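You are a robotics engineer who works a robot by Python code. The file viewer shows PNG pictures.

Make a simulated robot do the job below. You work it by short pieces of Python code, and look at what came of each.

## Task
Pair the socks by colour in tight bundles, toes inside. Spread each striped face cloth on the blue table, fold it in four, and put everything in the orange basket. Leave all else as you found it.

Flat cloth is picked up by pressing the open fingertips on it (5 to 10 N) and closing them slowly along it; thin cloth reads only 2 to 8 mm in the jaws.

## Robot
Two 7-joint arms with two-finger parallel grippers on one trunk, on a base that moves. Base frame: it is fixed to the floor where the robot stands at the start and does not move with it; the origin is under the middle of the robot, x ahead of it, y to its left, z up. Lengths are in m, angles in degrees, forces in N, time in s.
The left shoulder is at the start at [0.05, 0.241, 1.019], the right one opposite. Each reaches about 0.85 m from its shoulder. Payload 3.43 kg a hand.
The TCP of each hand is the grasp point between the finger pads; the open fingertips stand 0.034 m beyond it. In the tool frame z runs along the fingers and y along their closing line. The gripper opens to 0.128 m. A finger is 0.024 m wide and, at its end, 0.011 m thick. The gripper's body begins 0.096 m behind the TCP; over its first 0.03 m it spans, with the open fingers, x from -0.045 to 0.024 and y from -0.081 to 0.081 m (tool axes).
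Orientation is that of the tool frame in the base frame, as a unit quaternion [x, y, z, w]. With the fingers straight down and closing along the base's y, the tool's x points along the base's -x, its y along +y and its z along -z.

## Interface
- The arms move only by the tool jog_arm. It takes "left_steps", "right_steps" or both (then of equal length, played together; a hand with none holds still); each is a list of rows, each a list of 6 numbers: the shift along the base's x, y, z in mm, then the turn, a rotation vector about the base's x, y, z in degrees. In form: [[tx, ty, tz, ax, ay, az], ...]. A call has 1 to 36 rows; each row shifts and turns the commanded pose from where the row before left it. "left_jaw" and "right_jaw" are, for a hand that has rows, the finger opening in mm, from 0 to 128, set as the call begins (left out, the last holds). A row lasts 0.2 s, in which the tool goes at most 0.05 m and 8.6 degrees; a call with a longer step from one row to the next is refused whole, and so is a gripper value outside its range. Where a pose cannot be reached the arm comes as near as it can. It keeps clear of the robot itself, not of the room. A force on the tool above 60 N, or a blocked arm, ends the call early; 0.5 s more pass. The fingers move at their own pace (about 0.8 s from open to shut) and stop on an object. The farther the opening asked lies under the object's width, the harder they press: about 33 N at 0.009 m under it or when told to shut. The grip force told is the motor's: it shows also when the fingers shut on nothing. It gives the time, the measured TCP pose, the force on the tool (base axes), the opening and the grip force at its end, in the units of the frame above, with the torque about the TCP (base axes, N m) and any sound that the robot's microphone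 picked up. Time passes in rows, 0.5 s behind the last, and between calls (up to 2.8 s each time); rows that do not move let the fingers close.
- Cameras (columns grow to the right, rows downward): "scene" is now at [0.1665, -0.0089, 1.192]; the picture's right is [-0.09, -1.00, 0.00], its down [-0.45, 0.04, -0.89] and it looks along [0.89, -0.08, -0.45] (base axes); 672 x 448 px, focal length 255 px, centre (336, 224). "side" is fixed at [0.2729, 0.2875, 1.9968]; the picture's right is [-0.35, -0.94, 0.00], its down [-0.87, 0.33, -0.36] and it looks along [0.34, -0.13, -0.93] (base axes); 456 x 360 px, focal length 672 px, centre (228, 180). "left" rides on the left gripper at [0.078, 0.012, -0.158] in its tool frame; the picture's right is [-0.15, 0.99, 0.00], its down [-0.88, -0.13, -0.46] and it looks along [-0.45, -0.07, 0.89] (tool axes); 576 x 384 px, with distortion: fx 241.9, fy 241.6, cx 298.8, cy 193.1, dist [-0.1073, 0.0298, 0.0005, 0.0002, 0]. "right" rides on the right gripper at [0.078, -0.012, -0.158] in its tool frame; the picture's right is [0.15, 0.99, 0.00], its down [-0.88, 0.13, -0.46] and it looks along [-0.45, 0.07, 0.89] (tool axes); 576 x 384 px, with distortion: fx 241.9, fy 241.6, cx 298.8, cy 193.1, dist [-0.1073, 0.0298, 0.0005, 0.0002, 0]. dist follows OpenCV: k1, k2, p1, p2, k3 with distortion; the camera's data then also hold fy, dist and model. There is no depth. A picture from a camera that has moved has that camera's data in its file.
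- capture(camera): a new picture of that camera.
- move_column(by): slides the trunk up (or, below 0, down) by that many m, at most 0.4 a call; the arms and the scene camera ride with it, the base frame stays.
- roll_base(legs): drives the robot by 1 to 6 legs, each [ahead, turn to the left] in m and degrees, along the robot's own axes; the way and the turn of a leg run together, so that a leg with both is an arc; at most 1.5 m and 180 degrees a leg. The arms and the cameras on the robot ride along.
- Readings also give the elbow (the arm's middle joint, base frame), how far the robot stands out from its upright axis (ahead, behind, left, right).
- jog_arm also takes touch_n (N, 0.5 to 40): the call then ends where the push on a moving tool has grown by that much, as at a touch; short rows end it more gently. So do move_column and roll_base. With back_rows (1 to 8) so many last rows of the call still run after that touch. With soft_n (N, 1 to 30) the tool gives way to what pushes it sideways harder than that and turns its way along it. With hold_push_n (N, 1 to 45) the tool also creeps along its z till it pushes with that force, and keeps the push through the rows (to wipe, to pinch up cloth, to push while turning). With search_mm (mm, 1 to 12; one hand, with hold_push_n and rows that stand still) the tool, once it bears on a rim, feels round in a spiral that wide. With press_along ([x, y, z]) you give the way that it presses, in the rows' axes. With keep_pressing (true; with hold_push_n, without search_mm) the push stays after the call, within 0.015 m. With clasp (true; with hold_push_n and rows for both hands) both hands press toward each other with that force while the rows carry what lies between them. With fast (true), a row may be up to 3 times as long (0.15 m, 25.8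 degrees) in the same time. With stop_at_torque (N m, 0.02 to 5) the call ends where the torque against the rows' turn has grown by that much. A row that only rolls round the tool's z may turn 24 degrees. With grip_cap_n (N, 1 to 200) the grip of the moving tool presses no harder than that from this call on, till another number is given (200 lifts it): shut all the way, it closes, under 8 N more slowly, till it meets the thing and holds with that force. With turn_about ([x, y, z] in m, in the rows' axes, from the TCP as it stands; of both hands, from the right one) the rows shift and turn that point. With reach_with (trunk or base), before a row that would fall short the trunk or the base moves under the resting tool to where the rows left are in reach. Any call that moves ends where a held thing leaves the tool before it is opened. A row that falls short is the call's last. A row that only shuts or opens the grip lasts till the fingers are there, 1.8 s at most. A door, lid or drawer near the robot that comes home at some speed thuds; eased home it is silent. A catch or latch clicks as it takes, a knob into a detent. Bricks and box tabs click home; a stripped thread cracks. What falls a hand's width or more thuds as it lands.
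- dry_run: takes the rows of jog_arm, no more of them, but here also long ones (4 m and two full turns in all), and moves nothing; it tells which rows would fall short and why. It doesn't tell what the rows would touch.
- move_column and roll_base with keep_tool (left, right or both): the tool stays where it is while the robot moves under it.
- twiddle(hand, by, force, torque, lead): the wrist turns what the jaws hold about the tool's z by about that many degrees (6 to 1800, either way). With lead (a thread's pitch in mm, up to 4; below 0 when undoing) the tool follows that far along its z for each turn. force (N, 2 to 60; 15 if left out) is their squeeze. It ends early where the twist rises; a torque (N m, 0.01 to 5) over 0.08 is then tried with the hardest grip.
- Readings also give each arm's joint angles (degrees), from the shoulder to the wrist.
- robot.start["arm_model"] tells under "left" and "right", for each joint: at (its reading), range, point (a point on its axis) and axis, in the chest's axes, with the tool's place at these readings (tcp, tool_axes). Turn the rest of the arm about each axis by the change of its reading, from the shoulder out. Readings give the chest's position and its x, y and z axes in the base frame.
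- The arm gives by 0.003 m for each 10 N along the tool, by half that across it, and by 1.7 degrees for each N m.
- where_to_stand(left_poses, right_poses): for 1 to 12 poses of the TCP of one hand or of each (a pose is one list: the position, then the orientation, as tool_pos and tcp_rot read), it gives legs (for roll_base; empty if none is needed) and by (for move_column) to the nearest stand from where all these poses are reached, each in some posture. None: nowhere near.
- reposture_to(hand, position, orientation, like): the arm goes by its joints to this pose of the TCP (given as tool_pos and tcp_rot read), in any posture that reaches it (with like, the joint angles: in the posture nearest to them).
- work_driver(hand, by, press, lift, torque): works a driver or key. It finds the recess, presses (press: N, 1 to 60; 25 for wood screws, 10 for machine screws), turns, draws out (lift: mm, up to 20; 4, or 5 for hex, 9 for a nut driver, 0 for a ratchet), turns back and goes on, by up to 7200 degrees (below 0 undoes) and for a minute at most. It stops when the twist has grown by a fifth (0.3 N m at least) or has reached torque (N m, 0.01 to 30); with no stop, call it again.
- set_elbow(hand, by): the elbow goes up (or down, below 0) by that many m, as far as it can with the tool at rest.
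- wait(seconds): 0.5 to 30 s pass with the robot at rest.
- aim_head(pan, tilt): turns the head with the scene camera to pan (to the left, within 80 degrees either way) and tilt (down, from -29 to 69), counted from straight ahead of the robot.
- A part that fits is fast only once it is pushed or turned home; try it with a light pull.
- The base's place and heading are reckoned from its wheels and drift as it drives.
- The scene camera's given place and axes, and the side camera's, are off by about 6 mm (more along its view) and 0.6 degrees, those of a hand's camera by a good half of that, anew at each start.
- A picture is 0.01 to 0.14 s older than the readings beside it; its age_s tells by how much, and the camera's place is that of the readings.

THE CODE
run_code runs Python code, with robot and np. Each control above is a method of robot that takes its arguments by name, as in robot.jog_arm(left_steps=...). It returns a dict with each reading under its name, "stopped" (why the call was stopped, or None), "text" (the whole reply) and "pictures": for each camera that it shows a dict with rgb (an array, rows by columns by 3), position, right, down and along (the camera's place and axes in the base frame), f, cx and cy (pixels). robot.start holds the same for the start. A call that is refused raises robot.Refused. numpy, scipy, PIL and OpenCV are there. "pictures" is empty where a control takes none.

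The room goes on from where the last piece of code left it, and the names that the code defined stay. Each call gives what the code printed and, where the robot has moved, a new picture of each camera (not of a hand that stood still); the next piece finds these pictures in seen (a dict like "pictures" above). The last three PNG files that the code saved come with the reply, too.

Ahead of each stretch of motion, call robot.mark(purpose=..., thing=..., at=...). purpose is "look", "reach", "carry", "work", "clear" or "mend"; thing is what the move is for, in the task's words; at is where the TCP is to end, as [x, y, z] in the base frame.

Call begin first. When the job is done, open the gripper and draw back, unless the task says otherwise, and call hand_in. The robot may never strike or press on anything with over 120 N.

Request:
begin()

```text
The code runs in /workdir/runs/start0.
time_s: 0.0
left_tool_pos: [0.3927, 0.3232, 1.0028]
left_tcp_rot: [-0.001, 1.0, 0.0, 0.0]
left_contact_force: [0.0, 0.0, 0.0]
left_moment: [0.0, 0.0, 0.0]
left_finger_gap: 0.1278
left_finger_force: 0.0
left_joint angles: [-19.0, 129.8, 37.4, 101.9, 129.1, -93.1, 32.7]
left_elbow: [0.133, 0.472, 1.21]
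right_tool_pos: [0.4365, -0.0585, 0.992]
right_tcp_rot: [0.0, 1.0, 0.0, 0.0]
right_contact_force: [0.0, 0.0, 0.0]
right_moment: [0.0, 0.0, 0.0]
right_finger_gap: 0.1278
right_finger_force: 0.2
right_joint angles: [123.3, 19.0, -96.7, 85.3, -59.1, 97.0, -113.6]
right_elbow: [0.302, -0.323, 1.181]
trunk travel left (down, up): [-0.19, 0.211]
robot x, y, heading: [-0.0022, -0.0006, -0.2]
stands out: [0.48, 0.28, 0.55, 0.39]
chest position: [-0.0, 0.0, 1.0188]
chest axes: [[1.0, 0.0, 0.0], [0.0, 1.0, 0.0], [0.0, 0.0, 1.0]]
head pan, tilt: [-5.3, 26.6]
at 0 s; pictures: scene, right, left, side
```

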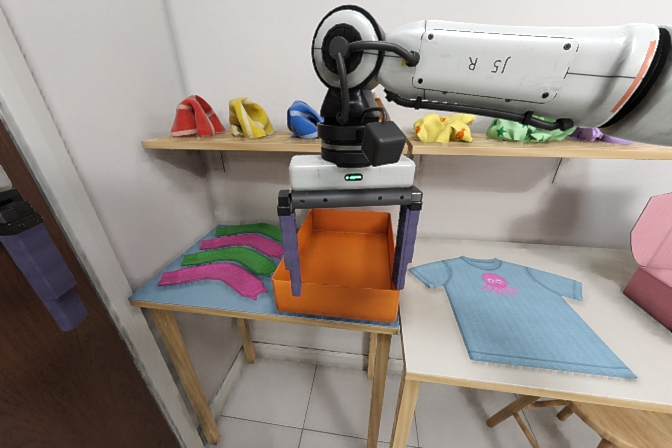

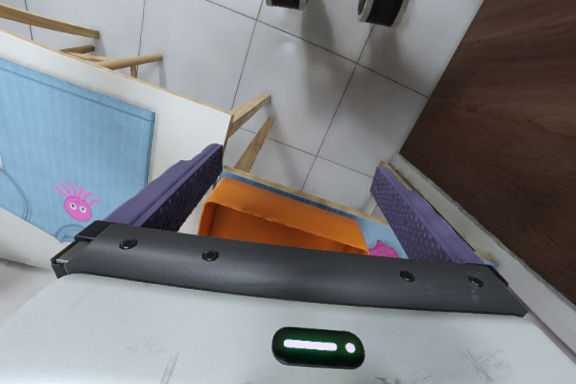

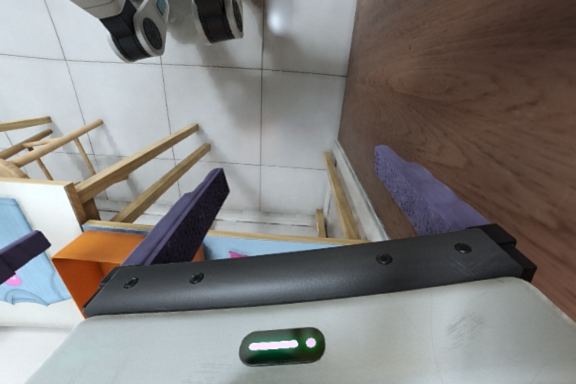

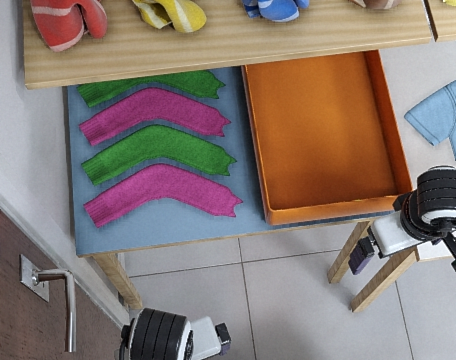

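```python
import numpy as np, cv2
from PIL import Image
print(robot.start.keys())
for k,v in robot.start.items():
    if k not in('pictures',): print(k, v if k!='text' else '')
for c,p in robot.start['pictures'].items():
    print(c,{k:v for k,v in p.items() if k!='rgb'})
def up(img,name,s=2,box=None):
    if box is not None:
        img=img[box[1]:box[3],box[0]:box[2]]
    Image.fromarray(np.ascontiguousarray(img)).resize((int(img.shape[1]*s),int(img.shape[0]*s)),Image.LANCZOS).save(name)
P=robot.start['pictures']
up(P['scene']['rgb'],'a.png',2.2)
up(P['side']['rgb'],'b.png',3)
up(P['scene']['rgb'],'c.png',3,(140,70,672,200))
print([m for m in dir(robot) if not m.startswith('_')])
```

```text
dict_keys(['stopped', 'text', 'time_s', 'left_tool_pos', 'left_tcp_rot', 'left_contact_force', 'left_moment', 'left_finger_gap', 'left_finger_force', 'left_joint angles', 'left_elbow', 'right_tool_pos', 'right_tcp_rot', 'right_contact_force', 'right_moment', 'right_finger_gap', 'right_finger_force', 'right_joint angles', 'right_elbow', 'trunk travel left (down, up)', 'robot x, y, heading', 'stands out', 'chest position', 'chest axes', 'head pan, tilt', 'pictures', 'arm_model'])
stopped None
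text 
time_s 0.0
left_tool_pos [0.3927, 0.3232, 1.0028]
left_tcp_rot [-0.001, 1.0, 0.0, 0.0]
left_contact_force [0.0, 0.0, 0.0]
left_moment [0.0, 0.0, 0.0]
left_finger_gap 0.1278
left_finger_force 0.0
left_joint angles [-19.0, 129.8, 37.4, 101.9, 129.1, -93.1, 32.7]
left_elbow [0.133, 0.472, 1.21]
right_tool_pos [0.4365, -0.0585, 0.992]
right_tcp_rot [0.0, 1.0, 0.0, 0.0]
right_contact_force [0.0, 0.0, 0.0]
right_moment [0.0, 0.0, 0.0]
right_finger_gap 0.1278
right_finger_force 0.2
right_joint angles [123.3, 19.0, -96.7, 85.3, -59.1, 97.0, -113.6]
right_elbow [0.302, -0.323, 1.181]
trunk travel left (down, up) [-0.19, 0.211]
robot x, y, heading [-0.0022, -0.0006, -0.2]
stands out [0.48, 0.28, 0.55, 0.39]
chest position [-0.0, 0.0, 1.0188]
chest axes [[1.0, 0.0, 0.0], [0.0, 1.0, 0.0], [0.0, 0.0, 1.0]]
head pan, tilt [-5.3, 26.6]
arm_model {'left': {'at': [-18.99, 129.78, 37.39, 101.91, 129.12, -93.05, 32.72], 'range': [[-66.0, 170.0], [-23.0, 147.0], [-147.0, 147.0], [2.0, 144.0], [-164.0, 164.0], [-115.0, 115.0], [-172.0, 172.0]], 'point': [[0.05, 0.1767, 0.0], [0.05, 0.2411, 0.0], [0.0694, 0.3126, 0.0563], [0.1326, 0.4716, 0.1912], [0.2211, 0.4333, 0.209], [0.3926, 0.3234, 0.22], [0.3926, 0.3234, 0.165]], 'axis': [[0.0, -1.0, 0.0], [0.9456, 0.0, -0.3254], [-0.2082, -0.7685, -0.605], [0.3755, 0.5083, -0.775], [-0.8407, 0.5388, -0.054], [-0.5396, -0.8419, 0.0005], [-0.0003, 0.0008, 1.0]], 'slides': [False, False, False, False, False, False, False], 'tcp': [0.3927, 0.3232, -0.016], 'tool_axes': [[-1.0, -0.0011, -0.0003], [-0.0011, 1.0, -0.0008], [0.0003, -0.0008, -1.0]]}, 'right': {'at': [123.26, 19.02, -96.7, 85.34, -59.09, 96.97, -113.6], 'range': [[-66.0, 170.0], [-23.0, 147.0], [-147.0, 147.0], [2.0, 144.0], [-164.0, 164.0], [-115.0, 115.0], [-172.0, 172.0]], 'point': [[0.05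, -0.1768, 0.0], [0.05, -0.2412, 0.0], [0.1235, -0.2715, 0.0482], [0.3018, -0.3234, 0.1624], [0.3551, -0.2441, 0.1843], [0.4363, -0.0586, 0.2091], [0.4363, -0.0586, 0.1541]], 'axis': [[0.0, -1.0, 0.0], [0.5485, 0.0, -0.8362], [0.7905, -0.3259, 0.5186], [-0.513, 0.1102, 0.8513], [0.3977, 0.9094, 0.1219], [-0.9162, 0.4008, -0.0006], [0.0008, 0.0003, -1.0]], 'slides': [False, False, False, False, False, False, False], 'tcp': [0.4365, -0.0585, -0.0269], 'tool_axes': [[-1.0, 0.0006, -0.0008], [0.0006, 1.0, 0.0003], [0.0008, 0.0003, -1.0]]}}
scene {'position': array([ 0.1665, -0.0089,  1.192 ]), 'right': array([-0.0919, -0.9958,  0.    ]), 'down': array([-0.4451,  0.0411, -0.8945]), 'along': array([ 0.8908, -0.0822, -0.447 ]), 'f': 255.3, 'cx': 336.0, 'cy': 224.0, 'age_s': 0.036}
right {'position': array([ 0.3593, -0.0703,  1.1506]), 'right': array([-0.1456,  0.9893, -0.001 ]), 'down': array([0.8797, 0.13  , 0.4573]), 'along': array([ 0.4526,  0.0658, -0.8893]), 'f': 241.9, 'cx': 298.8, 'cy': 193.1, 'fy': 241.6, 'dist': array([-0.1073,  0.0298,  0.0005,  0.0002,  0.    ]), 'model': 'radial', 'age_s': 0.037}
left {'position': array([0.3147, 0.3347, 1.1609]), 'right': array([ 0.1457,  0.9893, -0.0019]), 'down': array([ 0.8801, -0.1287,  0.4569]), 'along': array([ 0.4517, -0.0682, -0.8895]), 'f': 241.9, 'cx': 298.8, 'cy': 193.1, 'fy': 241.6, 'dist': array([-0.1073,  0.0298,  0.0005,  0.0002,  0.    ]), 'model': 'radial', 'age_s': 0.043}
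side {'position': array([0.2729, 0.2875, 1.9968]), 'right': array([-0.3501, -0.9367,  0.    ]), 'down': array([-0.8729,  0.3263, -0.3626]), 'along': array([ 0.3397, -0.127 , -0.9319]), 'f': 671.8, 'cx': 228.0, 'cy': 180.0, 'age_s': 0.061}
['Refused', 'start']
at 0 s; pictures: a.png, b.png, c.png
```

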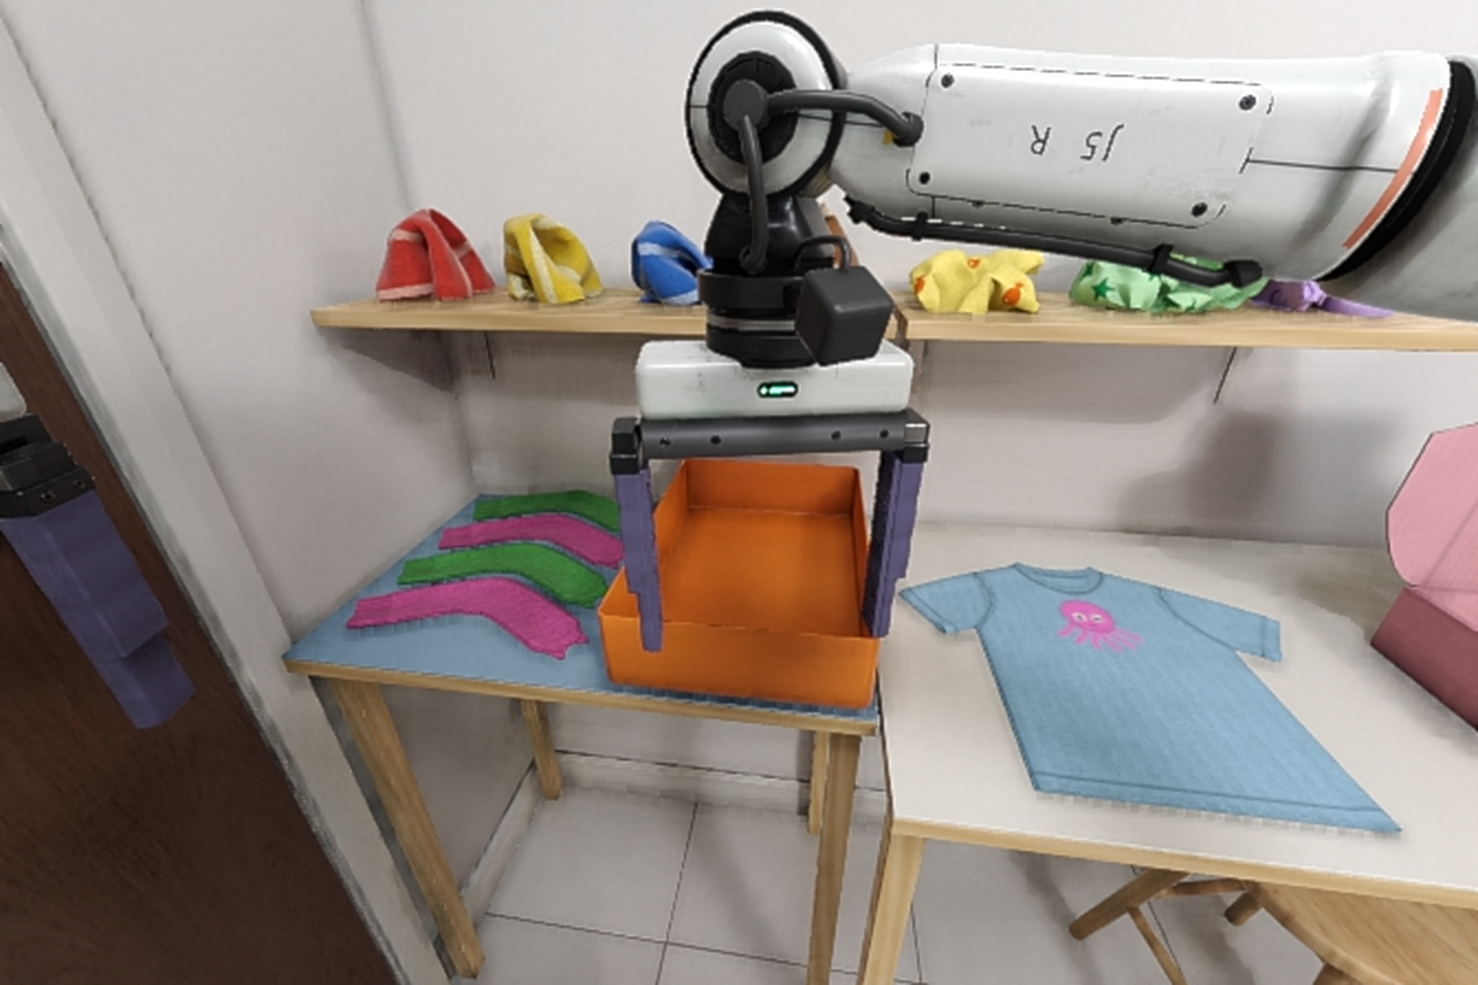

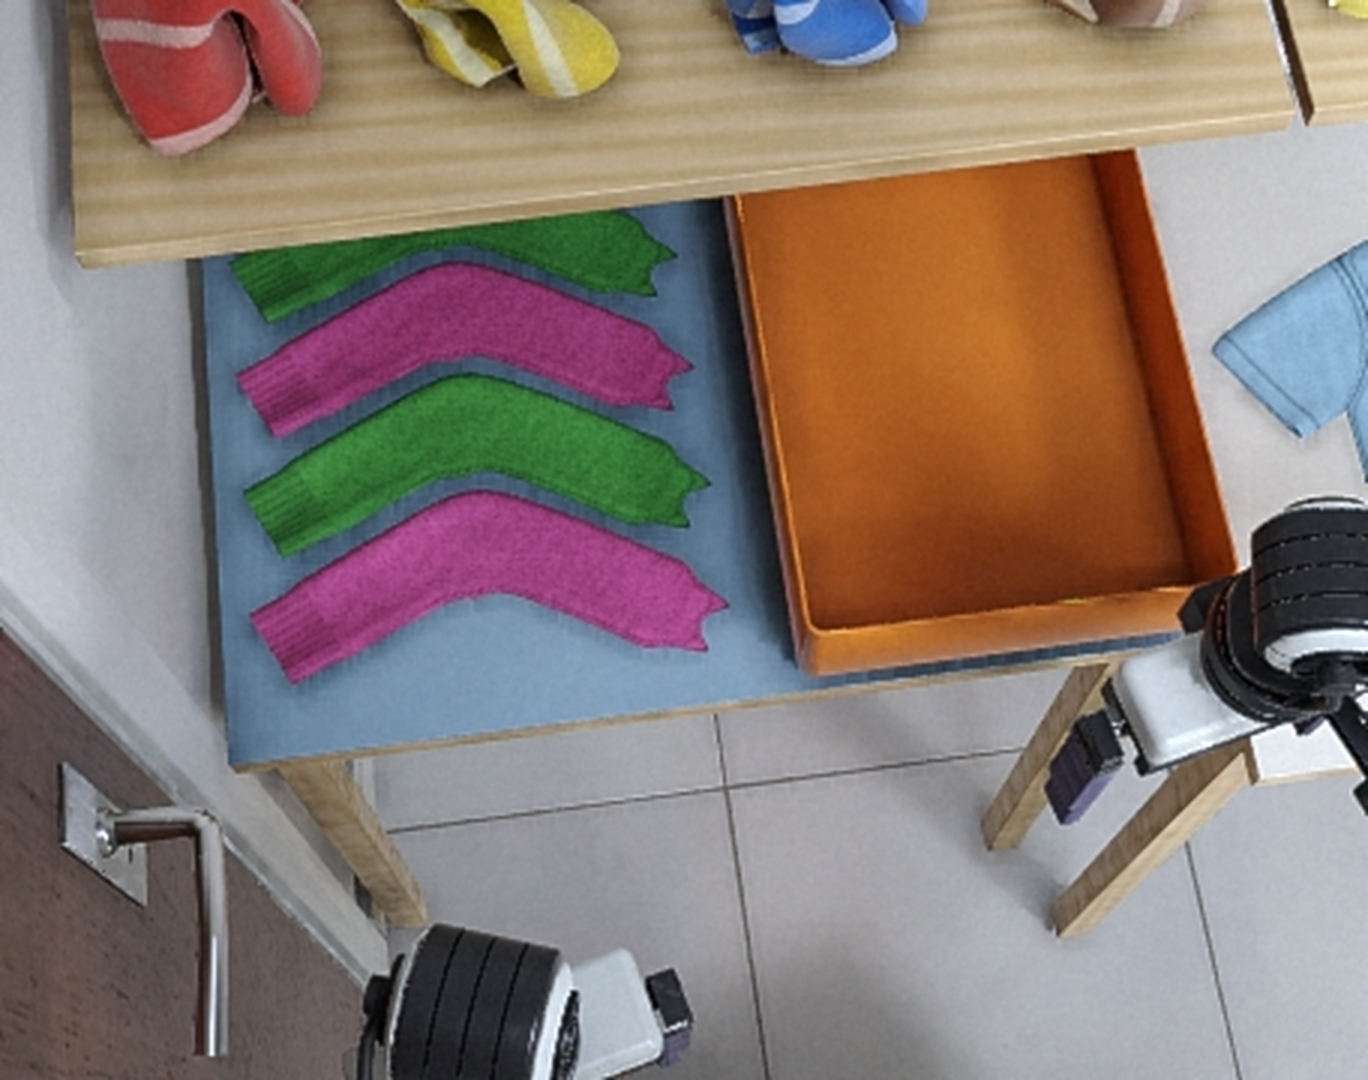

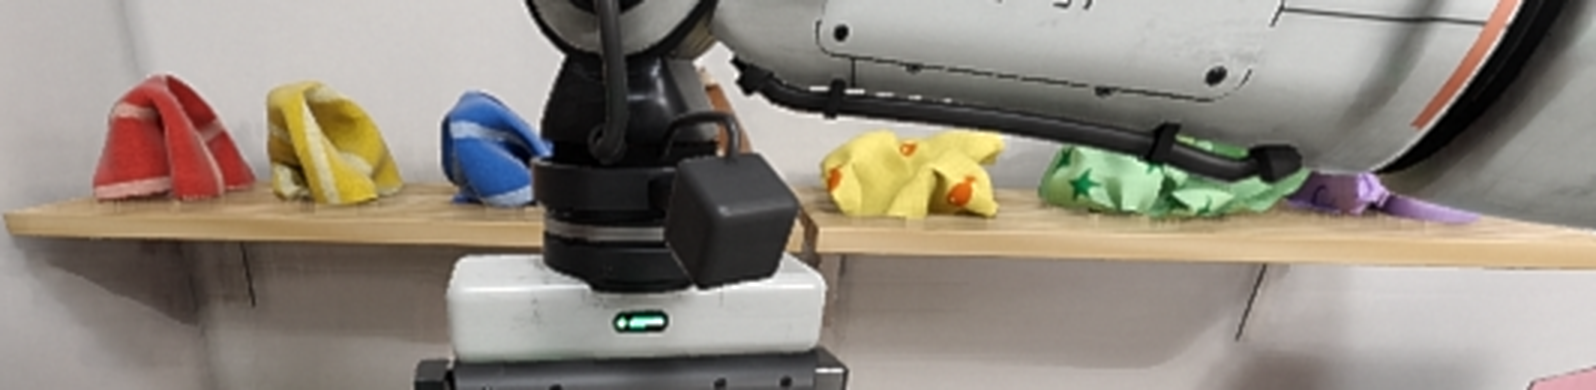

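```python
def ray(c,u,v):
    if 'dist' in c:
        K=np.array([[c['f'],0,c['cx']],[0,c['fy'],c['cy']],[0,0,1]])
        x,y=cv2.undistortPointsIter(np.array([[[u,v]]],float),K,np.array(c['dist']),None,None,(3,50,1e-9))[0,0]
    else:
        x=(u-c['cx'])/c['f'];y=(v-c['cy'])/c['f']
    d=np.array(c['along'])+x*np.array(c['right'])+y*np.array(c['down'])
    return np.array(c['position']),d/np.linalg.norm(d)
def onz(c,u,v,z):
    o,d=ray(c,u,v);return o+d*(z-o[2])/d[2]
def tri(*obs):
    A=np.zeros((3,3));b=np.zeros(3);R=[ray(*o) for o in obs]
    for o,d in R:
        M=np.eye(3)-np.outer(d,d);A+=M;b+=M@o
    p=np.linalg.solve(A,b)
    return p.round(4),[round(float(np.linalg.norm(np.cross(p-o,d))),4) for o,d in R]
def proj(c,p):
    q=np.atleast_2d(p)-np.array(c['position'])
    z=q@c['along'];x=q@c['right']/z;y=q@c['down']/z
    if 'dist' in c:
        k1,k2,p1,p2,k3=c['dist'];r2=x*x+y*y;s=1+k1*r2+k2*r2*r2
        x,y=x*s+2*p1*x*y+p2*(r2+2*x*x),y*s+p1*(r2+2*y*y)+2*p2*x*y
    return np.stack([c['cx']+c['f']*x,c['cy']+c.get('fy',c['f'])*y],-1)
np.set_printoptions(precision=4,suppress=True,linewidth=160)
S=P['scene'];D=P['side']
def t2(a,b): return tri((S,a[0]/2.2-.5,a[1]/2.2-.5),(D,b[0]/3-.5,b[1]/3-.5))
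print('table FL',t2((283,657),(230,766)))
print('sock1 cuff near',t2((347,628),(293,684)))
print('sock1 cuff far',t2((358,599),(250,617)))
print('sock1 toe near',t2((561,659),(707,651)))
print('sock1 toe far',t2((587,640),(729,605)))
print('sock2 cuff near',t2((398,584),(284,558)))
print('sock3 cuff near',t2((438,548),(277,437)))
print('sock4 cuff near',t2((474,518),(270,322)))
print('basket rim FL',t2((600,613),(808,632)))
print('basket rim FR',t2((879,640),(1236,577)))
print('basket bottom FL',t2((611,681),(808,674)))
print('shelf FL top',t2((311,311),(76,253)))
print('shelf FR top',t2((893,320),(1293,112)))
print('white table FL',t2((891,822),(1254,778)))
print('shirt sleeve',t2((899,593),(1213,350)))
```

```text
table FL (array([0.6803, 0.443 , 0.7596]), [0.0023, 0.0023])
sock1 cuff near (array([0.7147, 0.3906, 0.7678]), [0.0034, 0.0034])
sock1 cuff far (array([0.767 , 0.4036, 0.7701]), [0.0033, 0.0033])
sock1 toe near (array([0.6439, 0.1368, 0.7655]), [0.0042, 0.0042])
sock1 toe far (array([0.6674, 0.1127, 0.769 ]), [0.0039, 0.0039])
sock2 cuff near (array([0.8   , 0.3719, 0.7667]), [0.0032, 0.0032])
sock3 cuff near (array([0.8837, 0.3525, 0.7682]), [0.004, 0.004])
sock4 cuff near (array([0.9695, 0.3319, 0.7676]), [0.0027, 0.0027])
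basket rim FL (array([0.6102, 0.0842, 0.8483]), [0.0019, 0.0019])
basket rim FR (array([ 0.5543, -0.1744,  0.8423]), [0.002, 0.002])
basket bottom FL (array([0.608 , 0.0809, 0.7636]), [0.0033, 0.0033])
shelf FL top (array([0.8549, 0.402 , 1.096 ]), [0.003, 0.003])
shelf FR top (array([ 0.7139, -0.2114,  1.1003]), [0.0031, 0.0031])
white table FL (array([ 0.4516, -0.165 ,  0.7375]), [0.0034, 0.0034])
shirt sleeve (array([ 0.7292, -0.266 ,  0.7597]), [0.0021, 0.0021])
at 0 s; pictures: none, as the robot has not moved
```

```python
import time
from scipy.spatial.transform import Rotation as Rot
# table front edge from the side camera
e=[onz(D,x/3-.5,y/3-.5,0.762) for x,y in [(230,766),(700,700),(1170,636)]]
print(e, np.degrees(np.arctan2(e[0][0]-e[2][0],e[0][1]-e[2][1])))
e2=[onz(D,x/3-.5,y/3-.5,0.762) for x,y in [(230,766),(203,260)]]
print(e2,np.degrees(np.arctan2(e2[1][1]-e2[0][1],e2[1][0]-e2[0][0])))
e3=[onz(D,x/3-.5,y/3-.5,1.098) for x,y in [(76,253),(1293,112)]]
print(e3,np.degrees(np.arctan2(e3[0][0]-e3[1][0],e3[0][1]-e3[1][1])))
TH=np.radians(-13.0); O=np.array([0.680,0.443,0.0]); ZT=0.762
RT=Rot.from_euler('z',TH).as_matrix()
def W(a,b=None,z=None):
    p=np.array(a,float) if b is None else np.array([a,b,z],float)
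    return p@RT.T+O
def T(p): return (np.array(p)-O)@RT
def top(c,z,name=None,ar=(-0.1,0.5),br=(-0.7,0.1),res=0.0007,grid=0.05):
    aa=np.arange(ar[1],ar[0],-res);bb=np.arange(br[1],br[0],-res)
    A,B=np.meshgrid(aa,bb,indexing='ij')
    pw=W(np.stack([A.ravel(),B.ravel(),np.full(A.size,z)],1))
    uv=proj(c,pw)
    q=pw-c['position'];zz=q@c['along']
    bad=(zz<0.02)|(np.linalg.norm(q,axis=1)/np.maximum(zz,1e-6)>2.3)
    uv[bad]=-100
    uv=uv.reshape(A.shape+(2,)).astype(np.float32)
    im=cv2.remap(np.ascontiguousarray(c['rgb']),uv[...,0],uv[...,1],cv2.INTER_CUBIC)
    if grid:
        ov=im.copy()
        for a in np.arange(np.ceil(ar[0]/grid)*grid,ar[1],grid):
            y=int(round((ar[1]-a)/res));cv2.line(ov,(0,y),(im.shape[1],y),(255,255,255),1)
        for b in np.arange(np.ceil(br[0]/grid)*grid,br[1],grid):
            x=int(round((br[1]-b)/res));cv2.line(ov,(x,0),(x,im.shape[0]),(255,255,255),1)
        im=cv2.addWeighted(ov,0.35,im,0.65,0)
        for a in np.arange(np.ceil(ar[0]/grid)*grid,ar[1],grid):
            y=int(round((ar[1]-a)/res));cv2.putText(im,'%.2f'%a,(2,y-2),0,0.45,(255,255,0),1)
        for b in np.arange(np.ceil(br[0]/grid)*grid,br[1],grid):
            x=int(round((br[1]-b)/res));cv2.putText(im,'%.2f'%b,(x+2,12),0,0.45,(255,255,0),1)
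    if name: Image.fromarray(im).save(name)
    return im
top(D,ZT,'a.png');top(S,ZT,'b.png')
L=P['left']
up(L['rgb'],'c.png',2)
r=robot.dry_run(left_steps=[[200,-50,-100,0,0,0]])
print(r)
```

```text
[array([0.6813, 0.4412, 0.762 ]), array([0.6182, 0.1485, 0.762 ]), array([ 0.5522, -0.1509,  0.762 ])] 12.304588089184271
[array([0.6813, 0.4412, 0.762 ]), array([1.0372, 0.3599, 0.762 ])] -12.873441915899619
[array([0.8556, 0.3994, 1.098 ]), array([ 0.7148, -0.2161,  1.098 ])] 12.885217147925918
{'stopped': None, 'text': 'left hand would fall short: row 1 (row 1: joint 1, 2 at its end (1 is at the shoulder); short by 0.019 m and 0.0 degrees; another posture of the arm reaches the last pose; with reach_with the robot looks for a place from which the rows are in reach)', 'left hand would fall short': 'row 1 (row 1: joint 1, 2 at its end (1 is at the shoulder); short by 0.019 m and 0.0 degrees; another posture of the arm reaches the last pose; with reach_with the robot looks for a place from which the rows are in reach)', 'pictures': {}}
at 0 s; pictures: scene, side, a.png, b.png, c.png
```

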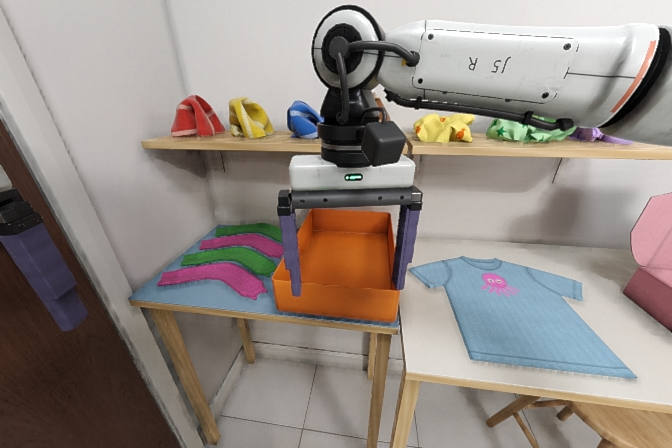

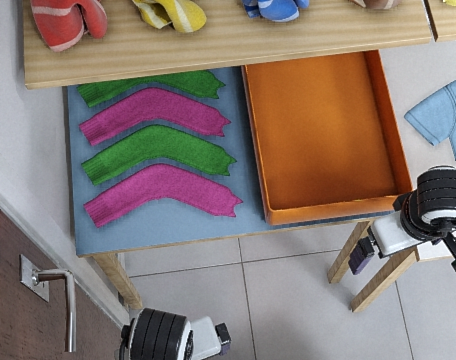

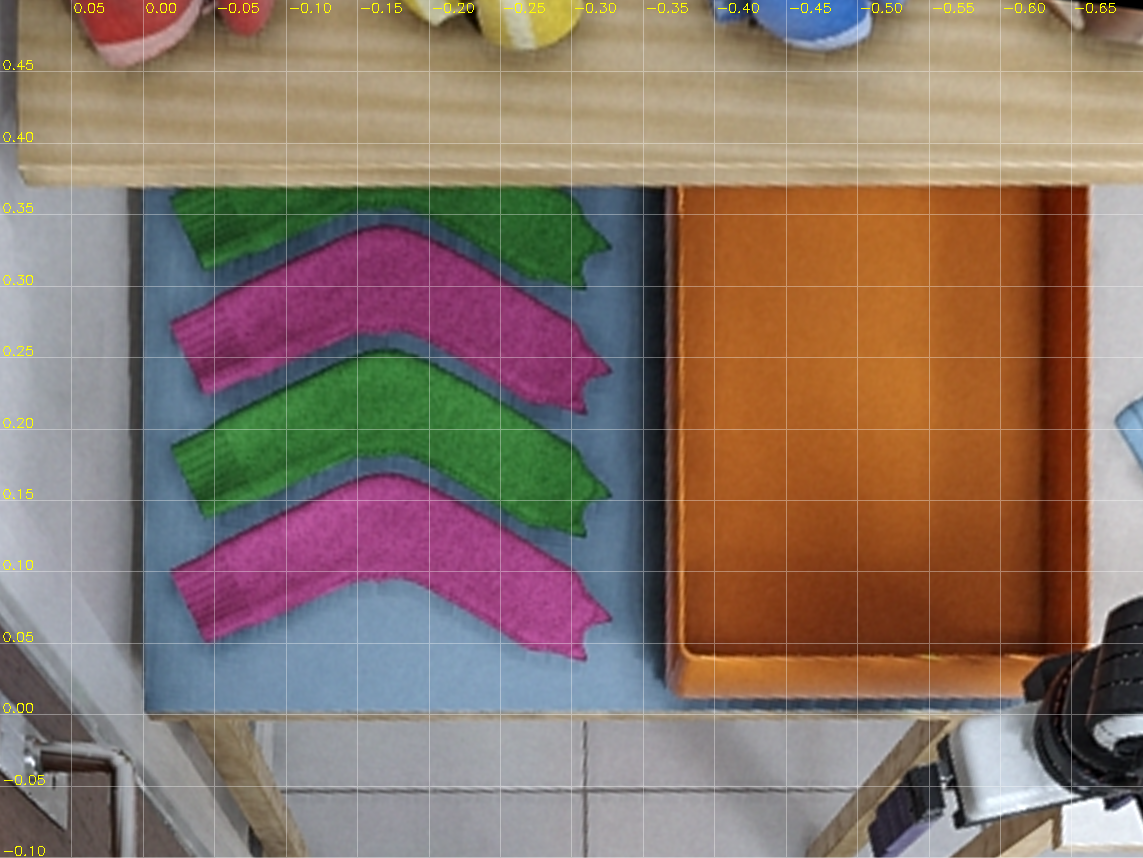

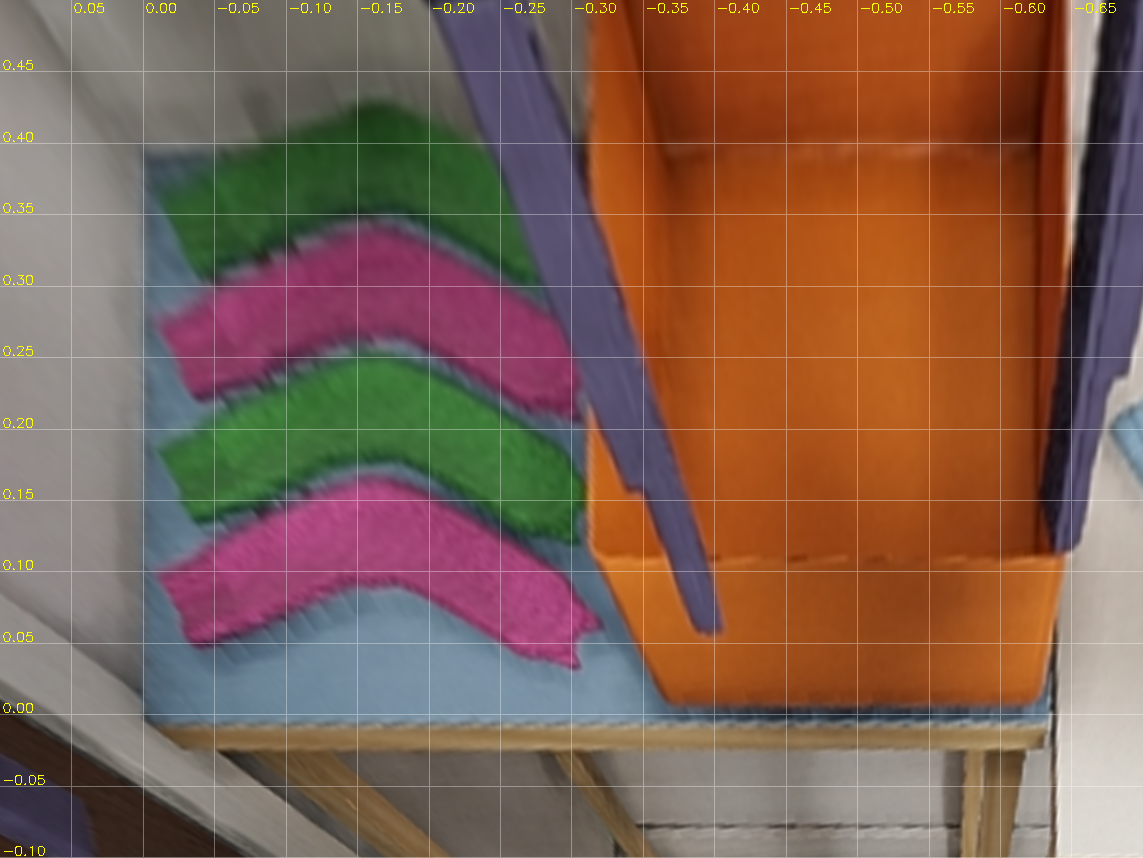

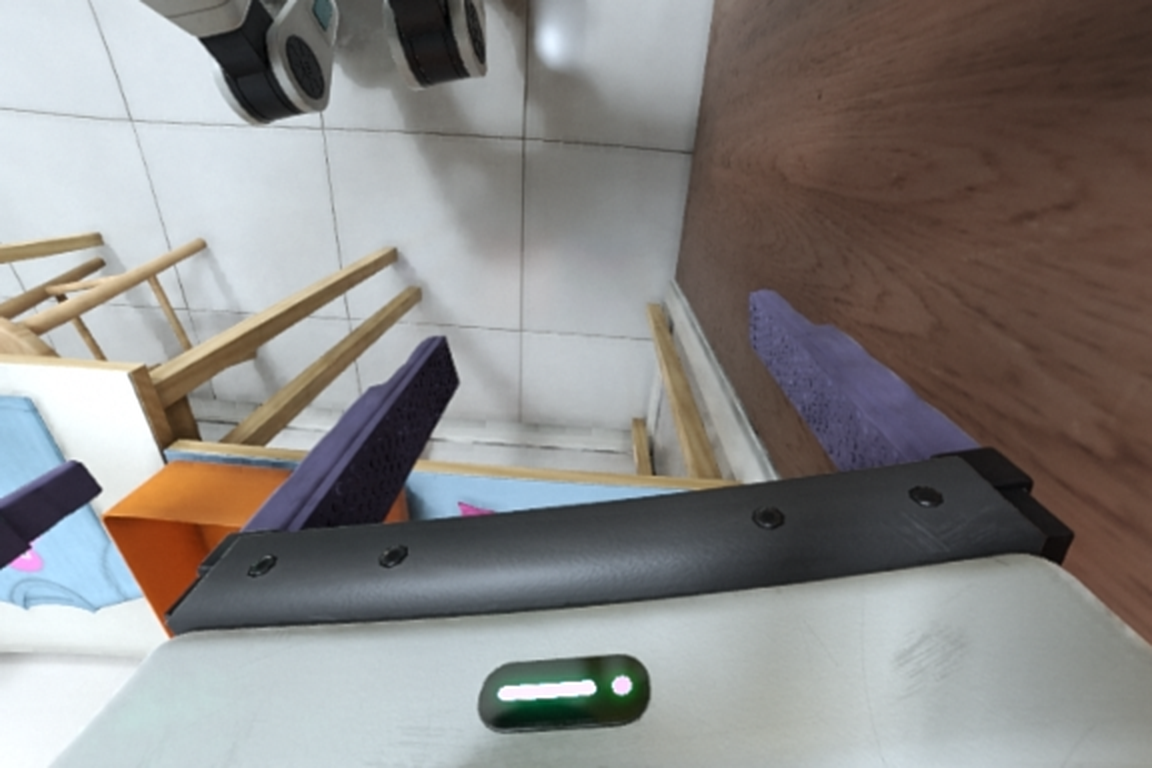

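```python
AM=robot.start['arm_model']
def rotm(ax,th):
    x,y,z=ax;c,s=np.cos(th),np.sin(th);C=1-c
    return np.array([[c+x*x*C,x*y*C-z*s,x*z*C+y*s],[y*x*C+z*s,c+y*y*C,y*z*C-x*s],[z*x*C-y*s,z*y*C+x*s,c+z*z*C]])
KM={}
for h in AM:
    m=AM[h];ax=np.array(m['axis']);ax/=np.linalg.norm(ax,axis=1)[:,None]
    U,_,Vt=np.linalg.svd(np.array(m['tool_axes']).T)
    KM[h]=dict(at=np.radians(m['at']),pt=np.array(m['point']),ax=ax,tcp=np.array(m['tcp']),R=U@Vt,rng=np.radians(m['range']))
def fk(h,q):
    m=KM[h];R=np.eye(3);t=np.zeros(3);pts=[];axs=[]
    for i in range(7):
        pts.append(R@m['pt'][i]+t);axs.append(R@m['ax'][i])
        Ri=rotm(m['ax'][i],q[i]-m['at'][i]);t=R@(m['pt'][i]-Ri@m['pt'][i])+t;R=R@Ri
    return R@m['tcp']+t,R@m['R'],np.array(pts),np.array(axs)
for h in KM:
    p,R,pts,axs=fk(h,np.zeros(7));print(h,p,'\n',R,'\n',pts,'\n',axs)
def onb(c,u,v,b):
    o,d=ray(c,u,v);o=T(o);d=d@RT;return o+d*(b-o[1])/d[1]
for b in (0.01,0.02,0.03): print('rose',onb(D,108/3,832/3,b))
for nm,uv in dict(door1=(712/2,0),door2=(676/2,282/2),wheel1=(275/2,110/2),wheel2=(440/2,75/2),legFL=(657/2,306/2),legBL=(640/2,420/2),wleg=(392/2,252/2),legFR=(415/2,292/2),skirt=(520/2,447/2)).items():
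    print(nm,T(onz(L,*uv,0)),onz(L,*uv,0))
for z in (1.0,1.03,1.06):print('handle',[T(onz(D,x/3,y/3,z)) for x,y in [(108,832),(212,822),(210,1055)]])
```

```text
left [ 0.05    0.2411 -0.846 ] 
 [[-1.     -0.     -0.0001]
 [-0.      1.     -0.    ]
 [ 0.0001 -0.     -1.    ]] 
 [[ 0.05    0.1767  0.    ]
 [ 0.05    0.2411  0.    ]
 [ 0.05    0.2411 -0.093 ]
 [ 0.07    0.2411 -0.31  ]
 [ 0.05    0.2411 -0.406 ]
 [ 0.05    0.2411 -0.61  ]
 [ 0.0499  0.2411 -0.665 ]] 
 [[ 0.     -1.      0.    ]
 [ 1.      0.      0.    ]
 [-0.      0.      1.    ]
 [ 0.     -1.      0.0001]
 [-0.      0.      1.    ]
 [ 0.     -1.      0.    ]
 [ 0.0001  0.      1.    ]]
right [ 0.0504 -0.2411 -0.846 ] 
 [[-1.      0.0002  0.0001]
 [ 0.0002  1.      0.0001]
 [-0.0001  0.0001 -1.    ]] 
 [[ 0.05   -0.1768  0.    ]
 [ 0.05   -0.2412  0.    ]
 [ 0.05   -0.2412 -0.093 ]
 [ 0.0701 -0.2412 -0.31  ]
 [ 0.0502 -0.2413 -0.406 ]
 [ 0.0503 -0.2412 -0.61  ]
 [ 0.0503 -0.2412 -0.665 ]] 
 [[ 0.     -1.      0.    ]
 [-1.      0.     -0.    ]
 [ 0.0001  0.     -1.    ]
 [-0.0001 -1.     -0.    ]
 [ 0.0001  0.0001 -1.    ]
 [-0.0001 -1.     -0.0001]
 [ 0.0001  0.0001 -1.    ]]
rose [-0.0993  0.01    1.0145]
rose [-0.0889  0.02    0.9757]
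rose [-0.0785  0.03    0.9369]
door1 [-0.6261  0.0165  0.    ] [0.0737 0.5999 0.    ]
door2 [-0.0387  0.0261  0.    ] [0.6482 0.4771 0.    ]
wheel1 [-0.3651 -0.909   0.    ] [ 0.1198 -0.3605  0.    ]
wheel2 [-0.4477 -0.5334  0.    ] [0.1237 0.024  0.    ]
legFL [ 0.0262 -0.0122  0.    ] [0.7028 0.4252 0.    ]
legBL [ 0.3594 -0.0149  0.    ] [1.0268 0.3477 0.    ]
wleg [-0.0612 -0.6674  0.    ] [ 0.4702 -0.1936  0.    ]
legFR [ 0.036  -0.6178  0.    ] [ 0.5761 -0.1671  0.    ]
skirt [ 0.4789 -0.35    0.    ] [ 1.0679 -0.0058  0.    ]
handle [array([-0.0954,  0.0137,  1.    ]), array([-0.0971, -0.0383,  1.    ]), array([-0.2117, -0.0321,  1.    ])]
handle [array([-0.1034,  0.006 ,  1.03  ]), array([-0.1051, -0.0445,  1.03  ]), array([-0.2162, -0.0384,  1.03  ])]
handle [array([-0.1114, -0.0017,  1.06  ]), array([-0.113 , -0.0506,  1.06  ]), array([-0.2207, -0.0448,  1.06  ])]
at 0 s; pictures: none, as the robot has not moved
```

```python
from scipy.optimize import brentq
RNG=KM['left']['rng']
def Rx(t):return rotm((1,0,0),t)
def Ry(t):return rotm((0,1,0),t)
def Rz(t):return rotm((0,0,1),t)
R0=np.diag([-1.,1,-1])
def wv(q4): # shoulder->wrist at q1..3=0
    return np.array([0.02,0,-0.31])+Ry(-q4)@np.array([-0.02,0,-0.30])
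_q4=np.radians(np.linspace(8,144,400));_d=np.array([np.linalg.norm(wv(q)) for q in _q4])
def ik_all(h,p,R,psis=np.radians(np.arange(-180,180,5))):
    """p,R in chest frame -> list of (psi,q,elbow,wrist); psi 0 elbow down, + outward"""
    sg=1 if h=='left' else -1
    Sh=np.array([0.05,0.2411*sg,0]);Wp=p-0.236*R[:,2];v=Wp-Sh;d=np.linalg.norm(v)
    if d>_d[0] or d<_d[-1]: return []
    q4=np.interp(-d,-_d,_q4);w=wv(q4);w/=np.linalg.norm(w);e=np.array([0.02,0,-0.31]);e=e-w*(e@w);e/=np.linalg.norm(e)
    F0=np.stack([w,e,np.cross(w,e)],1);n=v/d
    dn=np.array([0,0,-1.])+n*n[2];dn/=np.linalg.norm(dn);out=np.cross(n,dn)*sg
    res=[]
    for ps in psis:
        ee=np.cos(ps)*dn+np.sin(ps)*out
        Rs=np.stack([n,ee,np.cross(n,ee)],1)@F0.T
        # Rs=Ry(-q1)Rx(sg q2)Rz(sg q3)
        b=np.arcsin(np.clip(-Rs[1,2],-1,1));a=np.arctan2(Rs[0,2],Rs[2,2]);c=np.arctan2(Rs[1,0],Rs[1,1])
        Rw=(Rs@Ry(-q4)).T@R@R0.T # Rz(sg q5)Ry(-q6)Rz(sg q7)
        be=np.arccos(np.clip(Rw[2,2],-1,1));al=np.arctan2(Rw[1,2],Rw[0,2]);ga=np.arctan2(Rw[2,1],-Rw[2,0])
        for A,B,C in ((a,b,c),(a+np.pi,np.pi-b,c+np.pi)):
            for E,Fq,G in ((al,be,ga),(al+np.pi,-be,ga+np.pi)):
                q=np.array([-A,sg*B,sg*C,q4,sg*E,-Fq,sg*G]);q=(q+np.pi)%(2*np.pi)-np.pi
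                if np.all(q>RNG[:,0]) and np.all(q<RNG[:,1]):
                    res.append((ps,q,Sh+Rs@np.array([0.02,0,-0.31]),Wp))
    return res
for h in KM:
    p,R,_,_=fk(h,KM[h]['at'])
    s=ik_all(h,p,R);b=min(s,key=lambda x:np.abs(x[1]-KM[h]['at']).sum());print(h,np.degrees(b[0]),np.degrees(b[1]),np.degrees(KM[h]['at']))
def ori(az,tilt,roll=0):
    """table frame: fingers lean toward azimuth az by tilt; roll 0: camera below/behind, 180: camera on top/ahead"""
    return Rz(np.radians(az))@Ry(-np.radians(tilt))@R0@Rz(np.radians(roll))
def boxd(p,lo,hi):
    d=np.maximum(np.array(lo)-p,p-np.array(hi));return np.linalg.norm(np.maximum(d,0),axis=-1)+np.minimum(d.max(-1),0)
ROOM=dict(wall=([-3,0.015,0],[3,1,3]),back=([0.41,-3,0],[2,1,3]),shelf=([0.178,-2,1.072],[0.5,0.1,1.10]),handle=([-0.225,-0.05,0.965],[-0.075,0.1,1.02]),
  table=([0,-0.645,0.72],[0.41,0.0,ZT]),white=([-0.09,-2,0.70],[0.41,-0.645,0.76]),
  bL=([0.008,-0.372,0.7],[0.39,-0.362,0.848]),bR=([0.008,-0.64,0.7],[0.39,-0.63,0.848]),bF=([0.006,-0.64,0.7],[0.016,-0.362,0.848]),bB=([0.385,-0.64,0.7],[0.395,-0.362,0.848]))
def armpts(Sh,El,Wr,R):
    t=np.linspace(0,1,7)[:,None]
    return np.vstack([Sh+(El-Sh)*t,El+(Wr-El)*t,Wr+R[:,2]*np.array([[0.04],[0.08]])]),np.r_[[0.06]*7,np.linspace(0.06,0.05,7),0.045,0.04]
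def clear(pts,rad,skip=()):
    o={k:float((boxd(pts,*v)-rad).min()) for k,v in ROOM.items() if k not in skip}
    k=min(o,key=o.get);return o[k],k
def feas(h,stand,tip,R):
    a0,b0,ph,cz=stand;Rc=Rz(np.radians(ph));c=np.array([a0,b0,cz]);sg=1 if h=='left' else -1
    p=np.array(tip)-0.034*R[:,2];out=[]
    for ps,q,El,Wr in ik_all(h,Rc.T@(p-c),Rc.T@R,np.radians(np.arange(-20,150,10))):
        cl=clear(*armpts(Rc@np.array([0.05,0.241*sg,0])+c,Rc@El+c,Rc@Wr+c,R))
        mg=np.degrees(np.minimum(q-RNG[:,0],RNG[:,1]-q)).min()
        if cl[0]>0.01 and mg>3: out.append((round(np.degrees(ps)),np.degrees(q).round(0),round(cl[0],3),cl[1]))
    return out
LP=[((0.35,-0.06,ZT),20,38),((0.09,-0.06,ZT),20,30),((0.03,-0.06,ZT),10,20),((0.28,-0.06,ZT),10,35),((0.28,-0.08,1.15),10,60),((0.05,-0.08,1.1),0,60),((0.1,-0.3,ZT),0,30),((0.08,-0.2,1.15),-30,70)]
RP=[((0.33,-0.28,ZT),10,35),((0.07,-0.29,ZT),0,20),((0.1,-0.07,ZT),25,25),((0.2,-0.07,ZT),25,30),((0.28,-0.24,1.15),30,60),((0.28,-0.56,1.15),0,60),((0.1,-0.55,ZT+.02),0,20),((0.3,-0.45,ZT+.02),0,35),((0.03,-0.3,ZT),0,20),((0.05,-0.3,1.1),0,60)]
for stand in [(-0.35,-0.43,10,1.02),(-0.35,-0.43,10,1.15),(-0.35,-0.46,15,1.10),(-0.33,-0.48,10,1.10),(-0.38,-0.46,15,1.10),(-0.35,-0.50,20,1.10)]:
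    print(stand)
    for h,PS in (('left',LP),('right',RP)):
        s=''
        for tip,az,tl in PS:
            f=feas(h,stand,tip,ori(az,tl,180));ps=sorted({x[0] for x in f})
            s+=' [%s]'%('%d..%d'%(ps[0],ps[-1]) if ps else '--')
        print('  ',h,s)
```

```text
left 115.0 [-18.2725 130.3964  36.1922 101.9062 129.7209 -92.4422  32.2098] [-18.99 129.78  37.39 101.91 129.12 -93.05  32.72]
right 110.0 [ 124.2452   18.8996  -98.0675   85.3366  -58.1337   96.1387 -114.1049] [ 123.26   19.02  -96.7    85.34  -59.09   96.97 -113.6 ]
(-0.35, -0.43, 10, 1.02)
   left  [-20..140] [--] [--] [-20..20] [-20..-20] [--] [50..140] [--]
   right  [50..140] [70..140] [--] [--] [30..140] [60..130] [70..130] [60..140] [80..140] [130..140]
(-0.35, -0.43, 10, 1.15)
   left  [-20..140] [-20..-20] [--] [-20..-20] [-20..-20] [--] [-20..140] [--]
   right  [10..140] [10..140] [--] [--] [20..140] [-10..130] [-20..130] [-10..120] [0..140] [120..140]
(-0.35, -0.46, 15, 1.1)
   left  [-20..140] [-20..-20] [--] [-20..-20] [-20..-20] [--] [0..140] [--]
   right  [10..140] [50..140] [--] [--] [20..140] [70..130] [60..130] [40..110] [60..140] [130..140]
(-0.33, -0.48, 10, 1.1)
   left  [10..130] [-20..-10] [--] [-20..-10] [-20..-20] [--] [10..130] [--]
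   right  [40..130] [40..130] [--] [--] [30..140] [70..140] [60..140] [40..110] [60..120] [130..140]
(-0.38, -0.46, 15, 1.1)
   left  [-20..140] [-20..-20] [--] [-20..140] [-20..-20] [--] [10..140] [--]
   right  [10..140] [40..140] [--] [--] [20..140] [-10..130] [60..130] [-10..140] [60..140] [120..140]
(-0.35, -0.5, 20, 1.1)
   left  [-20..140] [-20..-20] [--] [-20..140] [-20..130] [130..130] [10..140] [--]
   right  [10..140] [50..140] [--] [--] [20..140] [80..130] [60..130] [40..100] [60..140] [130..140]
at 0 s; pictures: none, as the robot has not moved
```

```python
def rngs(ps):
    if not ps: return '--'
    o=[];s=p=ps[0]
    for x in ps[1:]+[999]:
        if x-p>10: o.append('%d:%d'%(s,p));s=x
        p=x
    return ','.join(o)
LP=[((0.35,-0.06,ZT),20,40),((0.09,-0.06,ZT),20,35),((0.03,-0.06,ZT),15,30),((0.28,-0.06,ZT),15,38),((0.28,-0.08,1.15),15,65),((0.10,-0.08,1.1),10,75),((0.1,-0.3,ZT),0,30),((0.12,-0.2,1.15),-10,80)]
RP=[((0.33,-0.28,ZT),15,38),((0.07,-0.29,ZT),10,20),((0.1,-0.07,ZT),45,35),((0.2,-0.07,ZT),40,40),((0.28,-0.24,1.15),30,60),((0.28,-0.56,1.15),0,65),((0.1,-0.55,ZT+.02),0,20),((0.3,-0.45,ZT+.02),0,35),((0.03,-0.3,ZT),10,20),((0.10,-0.3,1.1),35,75)]
for stand in [(-0.35,-0.47,10,1.22),(-0.35,-0.50,20,1.22),(-0.38,-0.48,15,1.22),(-0.35,-0.55,20,1.22),(-0.35,-0.55,20,1.15),(-0.35,-0.55,25,1.1),(-0.35,-0.52,10,1.15),(-0.38,-0.50,20,1.17),(-0.40,-0.45,15,1.17)]:
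    print(stand)
    for h,PS in (('left',LP),('right',RP)):
        print('  ',h,' '.join('[%s]'%rngs(sorted({x[0] for x in feas(h,stand,tip,ori(az,tl,180))})) for tip,az,tl in PS))
```

```text
(-0.35, -0.47, 10, 1.22)
   left [-20:-20,0:140] [-20:-20,20:20] [--] [-20:-20,20:20] [-20:-20] [--] [0:30,110:130] [--]
   right [--] [10:120] [--] [--] [20:140] [-10:140] [-20:130] [-10:120] [0:120] [-10:140]
(-0.35, -0.5, 20, 1.22)
   left [--] [-20:-10,20:30] [--] [-20:-20,30:40,110:140] [-20:-20,20:20] [-20:30] [10:40,90:130] [-20:30]
   right [0:130] [0:140] [--] [--] [10:140] [-10:130] [-20:120] [-20:90] [0:130] [-10:140]
(-0.38, -0.48, 15, 1.22)
   left [--] [-20:-20,20:20] [--] [30:30,110:140] [-20:-20,20:20] [-20:-10,20:30] [10:40,100:130] [-20:20]
   right [--] [0:140] [--] [--] [10:140] [-10:130] [-20:130] [-20:130] [0:130] [-10:140]
(-0.35, -0.55, 20, 1.22)
   left [--] [-20:-10,30:40] [--] [-20:-10,20:140] [-20:-10,30:60,120:130] [-20:50] [-20:-20,20:60,90:130] [-20:50,140:140]
   right [--] [20:120] [--] [--] [20:140] [-10:40,60:140] [-20:130] [-10:90] [10:120] [0:140]
(-0.35, -0.55, 20, 1.15)
   left [--] [-20:-10,30:40] [--] [-20:-10,30:50,120:140] [-20:-20,30:30,50:60,110:130] [-20:40,130:140] [-20:-20,20:50,100:130] [-20:20,130:140]
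   right [--] [20:130] [--] [--] [30:140] [0:10,80:140] [50:130] [-10:100] [20:130] [10:140]
(-0.35, -0.55, 25, 1.1)
   left [--] [-20:-10,30:40] [--] [-20:-10,30:60,120:140] [-20:-20,30:140] [-20:10,130:140] [20:50,110:140] [-20:20,130:130]
   right [0:140] [20:20,50:140] [--] [--] [20:140] [-10:-10,90:140] [70:130] [40:90] [50:140] [20:140]
(-0.35, -0.52, 10, 1.15)
   left [20:50,100:140] [-20:-10,30:30] [--] [-20:-10,30:30,130:130] [-20:-20,130:130] [--] [-20:-20,10:40,120:130] [--]
   right [--] [40:110] [--] [--] [40:140] [0:140] [-10:-10,40:140] [0:140] [30:110] [20:140]
(-0.38, -0.5, 20, 1.17)
   left [--] [-20:-20,20:20] [--] [30:50,120:140] [-20:-20,20:20,130:140] [-20:-10,20:20] [10:40,100:140] [-20:20]
   right [0:130] [0:140] [--] [--] [10:140] [-10:130] [-20:0,20:130] [-20:110] [0:140] [0:140]
(-0.4, -0.45, 15, 1.17)
   left [--] [10:10] [--] [20:20,130:140] [10:10] [-20:-10] [0:30,110:140] [-10:10]
   right [0:130] [0:140] [--] [--] [10:140] [-20:-10,10:130] [-20:-20,0:120] [-20:140] [0:140] [10:140]
at 0 s; pictures: none, as the robot has not moved
```

```python
LP=[((0.35,-0.06,ZT),20,40),((0.09,-0.06,ZT),25,35),((0.04,-0.07,ZT),25,35),((0.28,-0.06,ZT),15,38),((0.28,-0.08,1.15),15,55),((0.10,-0.08,1.1),15,70),((0.1,-0.3,ZT),0,30),((0.12,-0.2,1.15),-10,70),((0.15,-0.45,ZT+.02),-20,25)]
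RP=[((0.33,-0.28,ZT),15,38),((0.07,-0.29,ZT),10,20),((0.1,-0.15,ZT),30,30),((0.2,-0.15,ZT),30,35),((0.28,-0.24,1.15),30,55),((0.28,-0.56,1.15),0,55),((0.1,-0.55,ZT+.02),0,20),((0.3,-0.45,ZT+.02),0,35),((0.03,-0.3,ZT),10,20),((0.10,-0.3,1.1),35,70)]
for stand in [(-0.33,-0.47,10,1.22),(-0.33,-0.47,10,1.17),(-0.33,-0.47,15,1.17),(-0.33,-0.50,15,1.17),(-0.33,-0.50,20,1.17),(-0.33,-0.50,15,1.12),(-0.35,-0.48,15,1.14),(-0.36,-0.45,15,1.14),(-0.36,-0.47,10,1.14),(-0.30,-0.50,15,1.2)]:
    print(stand)
    for h,PS in (('left',LP),('right',RP)):
        print('  ',h,' '.join('[%s]'%rngs(sorted({x[0] for x in feas(h,stand,tip,ori(az,tl,0))})) for tip,az,tl in PS))
print(robot.where_to_stand(left_poses=[list(W((0.33,-0.07,0.79)))+list(Rot.from_matrix(RT@ori(20,40)).as_quat())],right_poses=[list(W((0.31,-0.28,0.79)))+list(Rot.from_matrix(RT@ori(15,38)).as_quat())]))
```

```text
(-0.33, -0.47, 10, 1.22)
   left [-20:30,90:140] [-20:20] [-20:30] [-20:20] [-20:10] [--] [-20:30,110:130] [--] [-10:140]
   right [50:100] [10:120] [--] [--] [20:140] [-10:-10,60:140] [-20:130] [-10:100] [0:120] [0:140]
(-0.33, -0.47, 10, 1.17)
   left [-20:20,120:140] [-20:30] [-20:30] [-20:20] [-20:10] [--] [-20:30,120:130] [--] [0:140]
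   right [20:130] [10:130] [--] [--] [30:140] [60:140] [-20:0,30:130] [-10:100] [0:120] [10:140]
(-0.33, -0.47, 15, 1.17)
   left [-20:30,110:140] [-20:20] [-20:30] [-20:20] [-20:10] [--] [-20:30,120:130] [--] [0:140]
   right [0:120] [0:140] [40:90] [50:100] [20:140] [70:130] [-20:0,30:130] [-10:90] [0:130] [10:140]
(-0.33, -0.5, 15, 1.17)
   left [-20:50,100:140] [-20:30] [-20:40] [-20:20] [-20:10] [--] [-20:40,120:130] [0:10,140:140] [0:140]
   right [20:130] [10:130] [--] [--] [30:140] [70:140] [-20:-10,40:130] [-10:90] [10:120] [10:140]
(-0.33, -0.5, 20, 1.17)
   left [-20:140] [-20:30] [-20:40] [-20:30,120:140] [-20:20,40:40,130:130] [-20:10] [-20:40,110:130] [-10:10,140:140] [0:140]
   right [0:110] [0:140] [50:90] [50:100] [20:140] [80:130] [-20:-10,40:130] [-10:80] [0:130] [10:140]
(-0.33, -0.5, 15, 1.12)
   left [-20:40,120:140] [-20:30] [-20:40] [-20:30] [-20:10,130:130] [--] [-20:40,120:130] [--] [0:140]
   right [20:140] [20:130] [--] [--] [30:140] [80:140] [60:130] [-10:-10,40:100] [40:130] [20:30,60:140]
(-0.35, -0.48, 15, 1.14)
   left [-20:40,110:140] [-20:30] [-20:30] [-20:20] [-20:10] [-20:10] [-10:40,120:140] [--] [0:140]
   right [10:140] [10:140] [60:90] [70:80] [20:140] [70:140] [-20:-20,50:130] [-10:100] [10:140] [10:140]
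(-0.36, -0.45, 15, 1.14)
   left [-20:30,120:140] [-20:20] [-20:30] [-20:10] [-20:10,140:140] [-20:0] [-10:30,120:140] [0:0] [10:140]
   right [0:140] [0:140] [30:120] [30:120] [20:140] [60:130] [-20:-20,50:120] [-10:110] [0:0,30:140] [10:140]
(-0.36, -0.47, 10, 1.14)
   left [-20:30,120:140] [-20:30] [-20:30] [-20:20] [-20:10] [--] [-20:40,120:130] [--] [0:140]
   right [30:130] [10:130] [--] [--] [30:140] [60:140] [40:130] [-10:140] [10:130] [20:140]
(-0.3, -0.5, 15, 1.2)
   left [-20:40,100:140] [-20:30] [-20:40] [-20:20] [-20:10] [--] [-20:30,120:130] [--] [-10:140]
   right [10:100] [10:120] [--] [--] [30:140] [80:140] [-20:130] [-10:80] [0:110] [10:140]
{'stopped': None, 'text': 'legs: [[0.0, 21.8], [0.4039, 0.0], [0.0, -21.8]]\nby: 0.0', 'legs': [[0.0, 21.8], [0.4039, 0.0], [0.0, -21.8]], 'by': 0.0, 'pictures': {}}
at 0 s; pictures: scene, side
```

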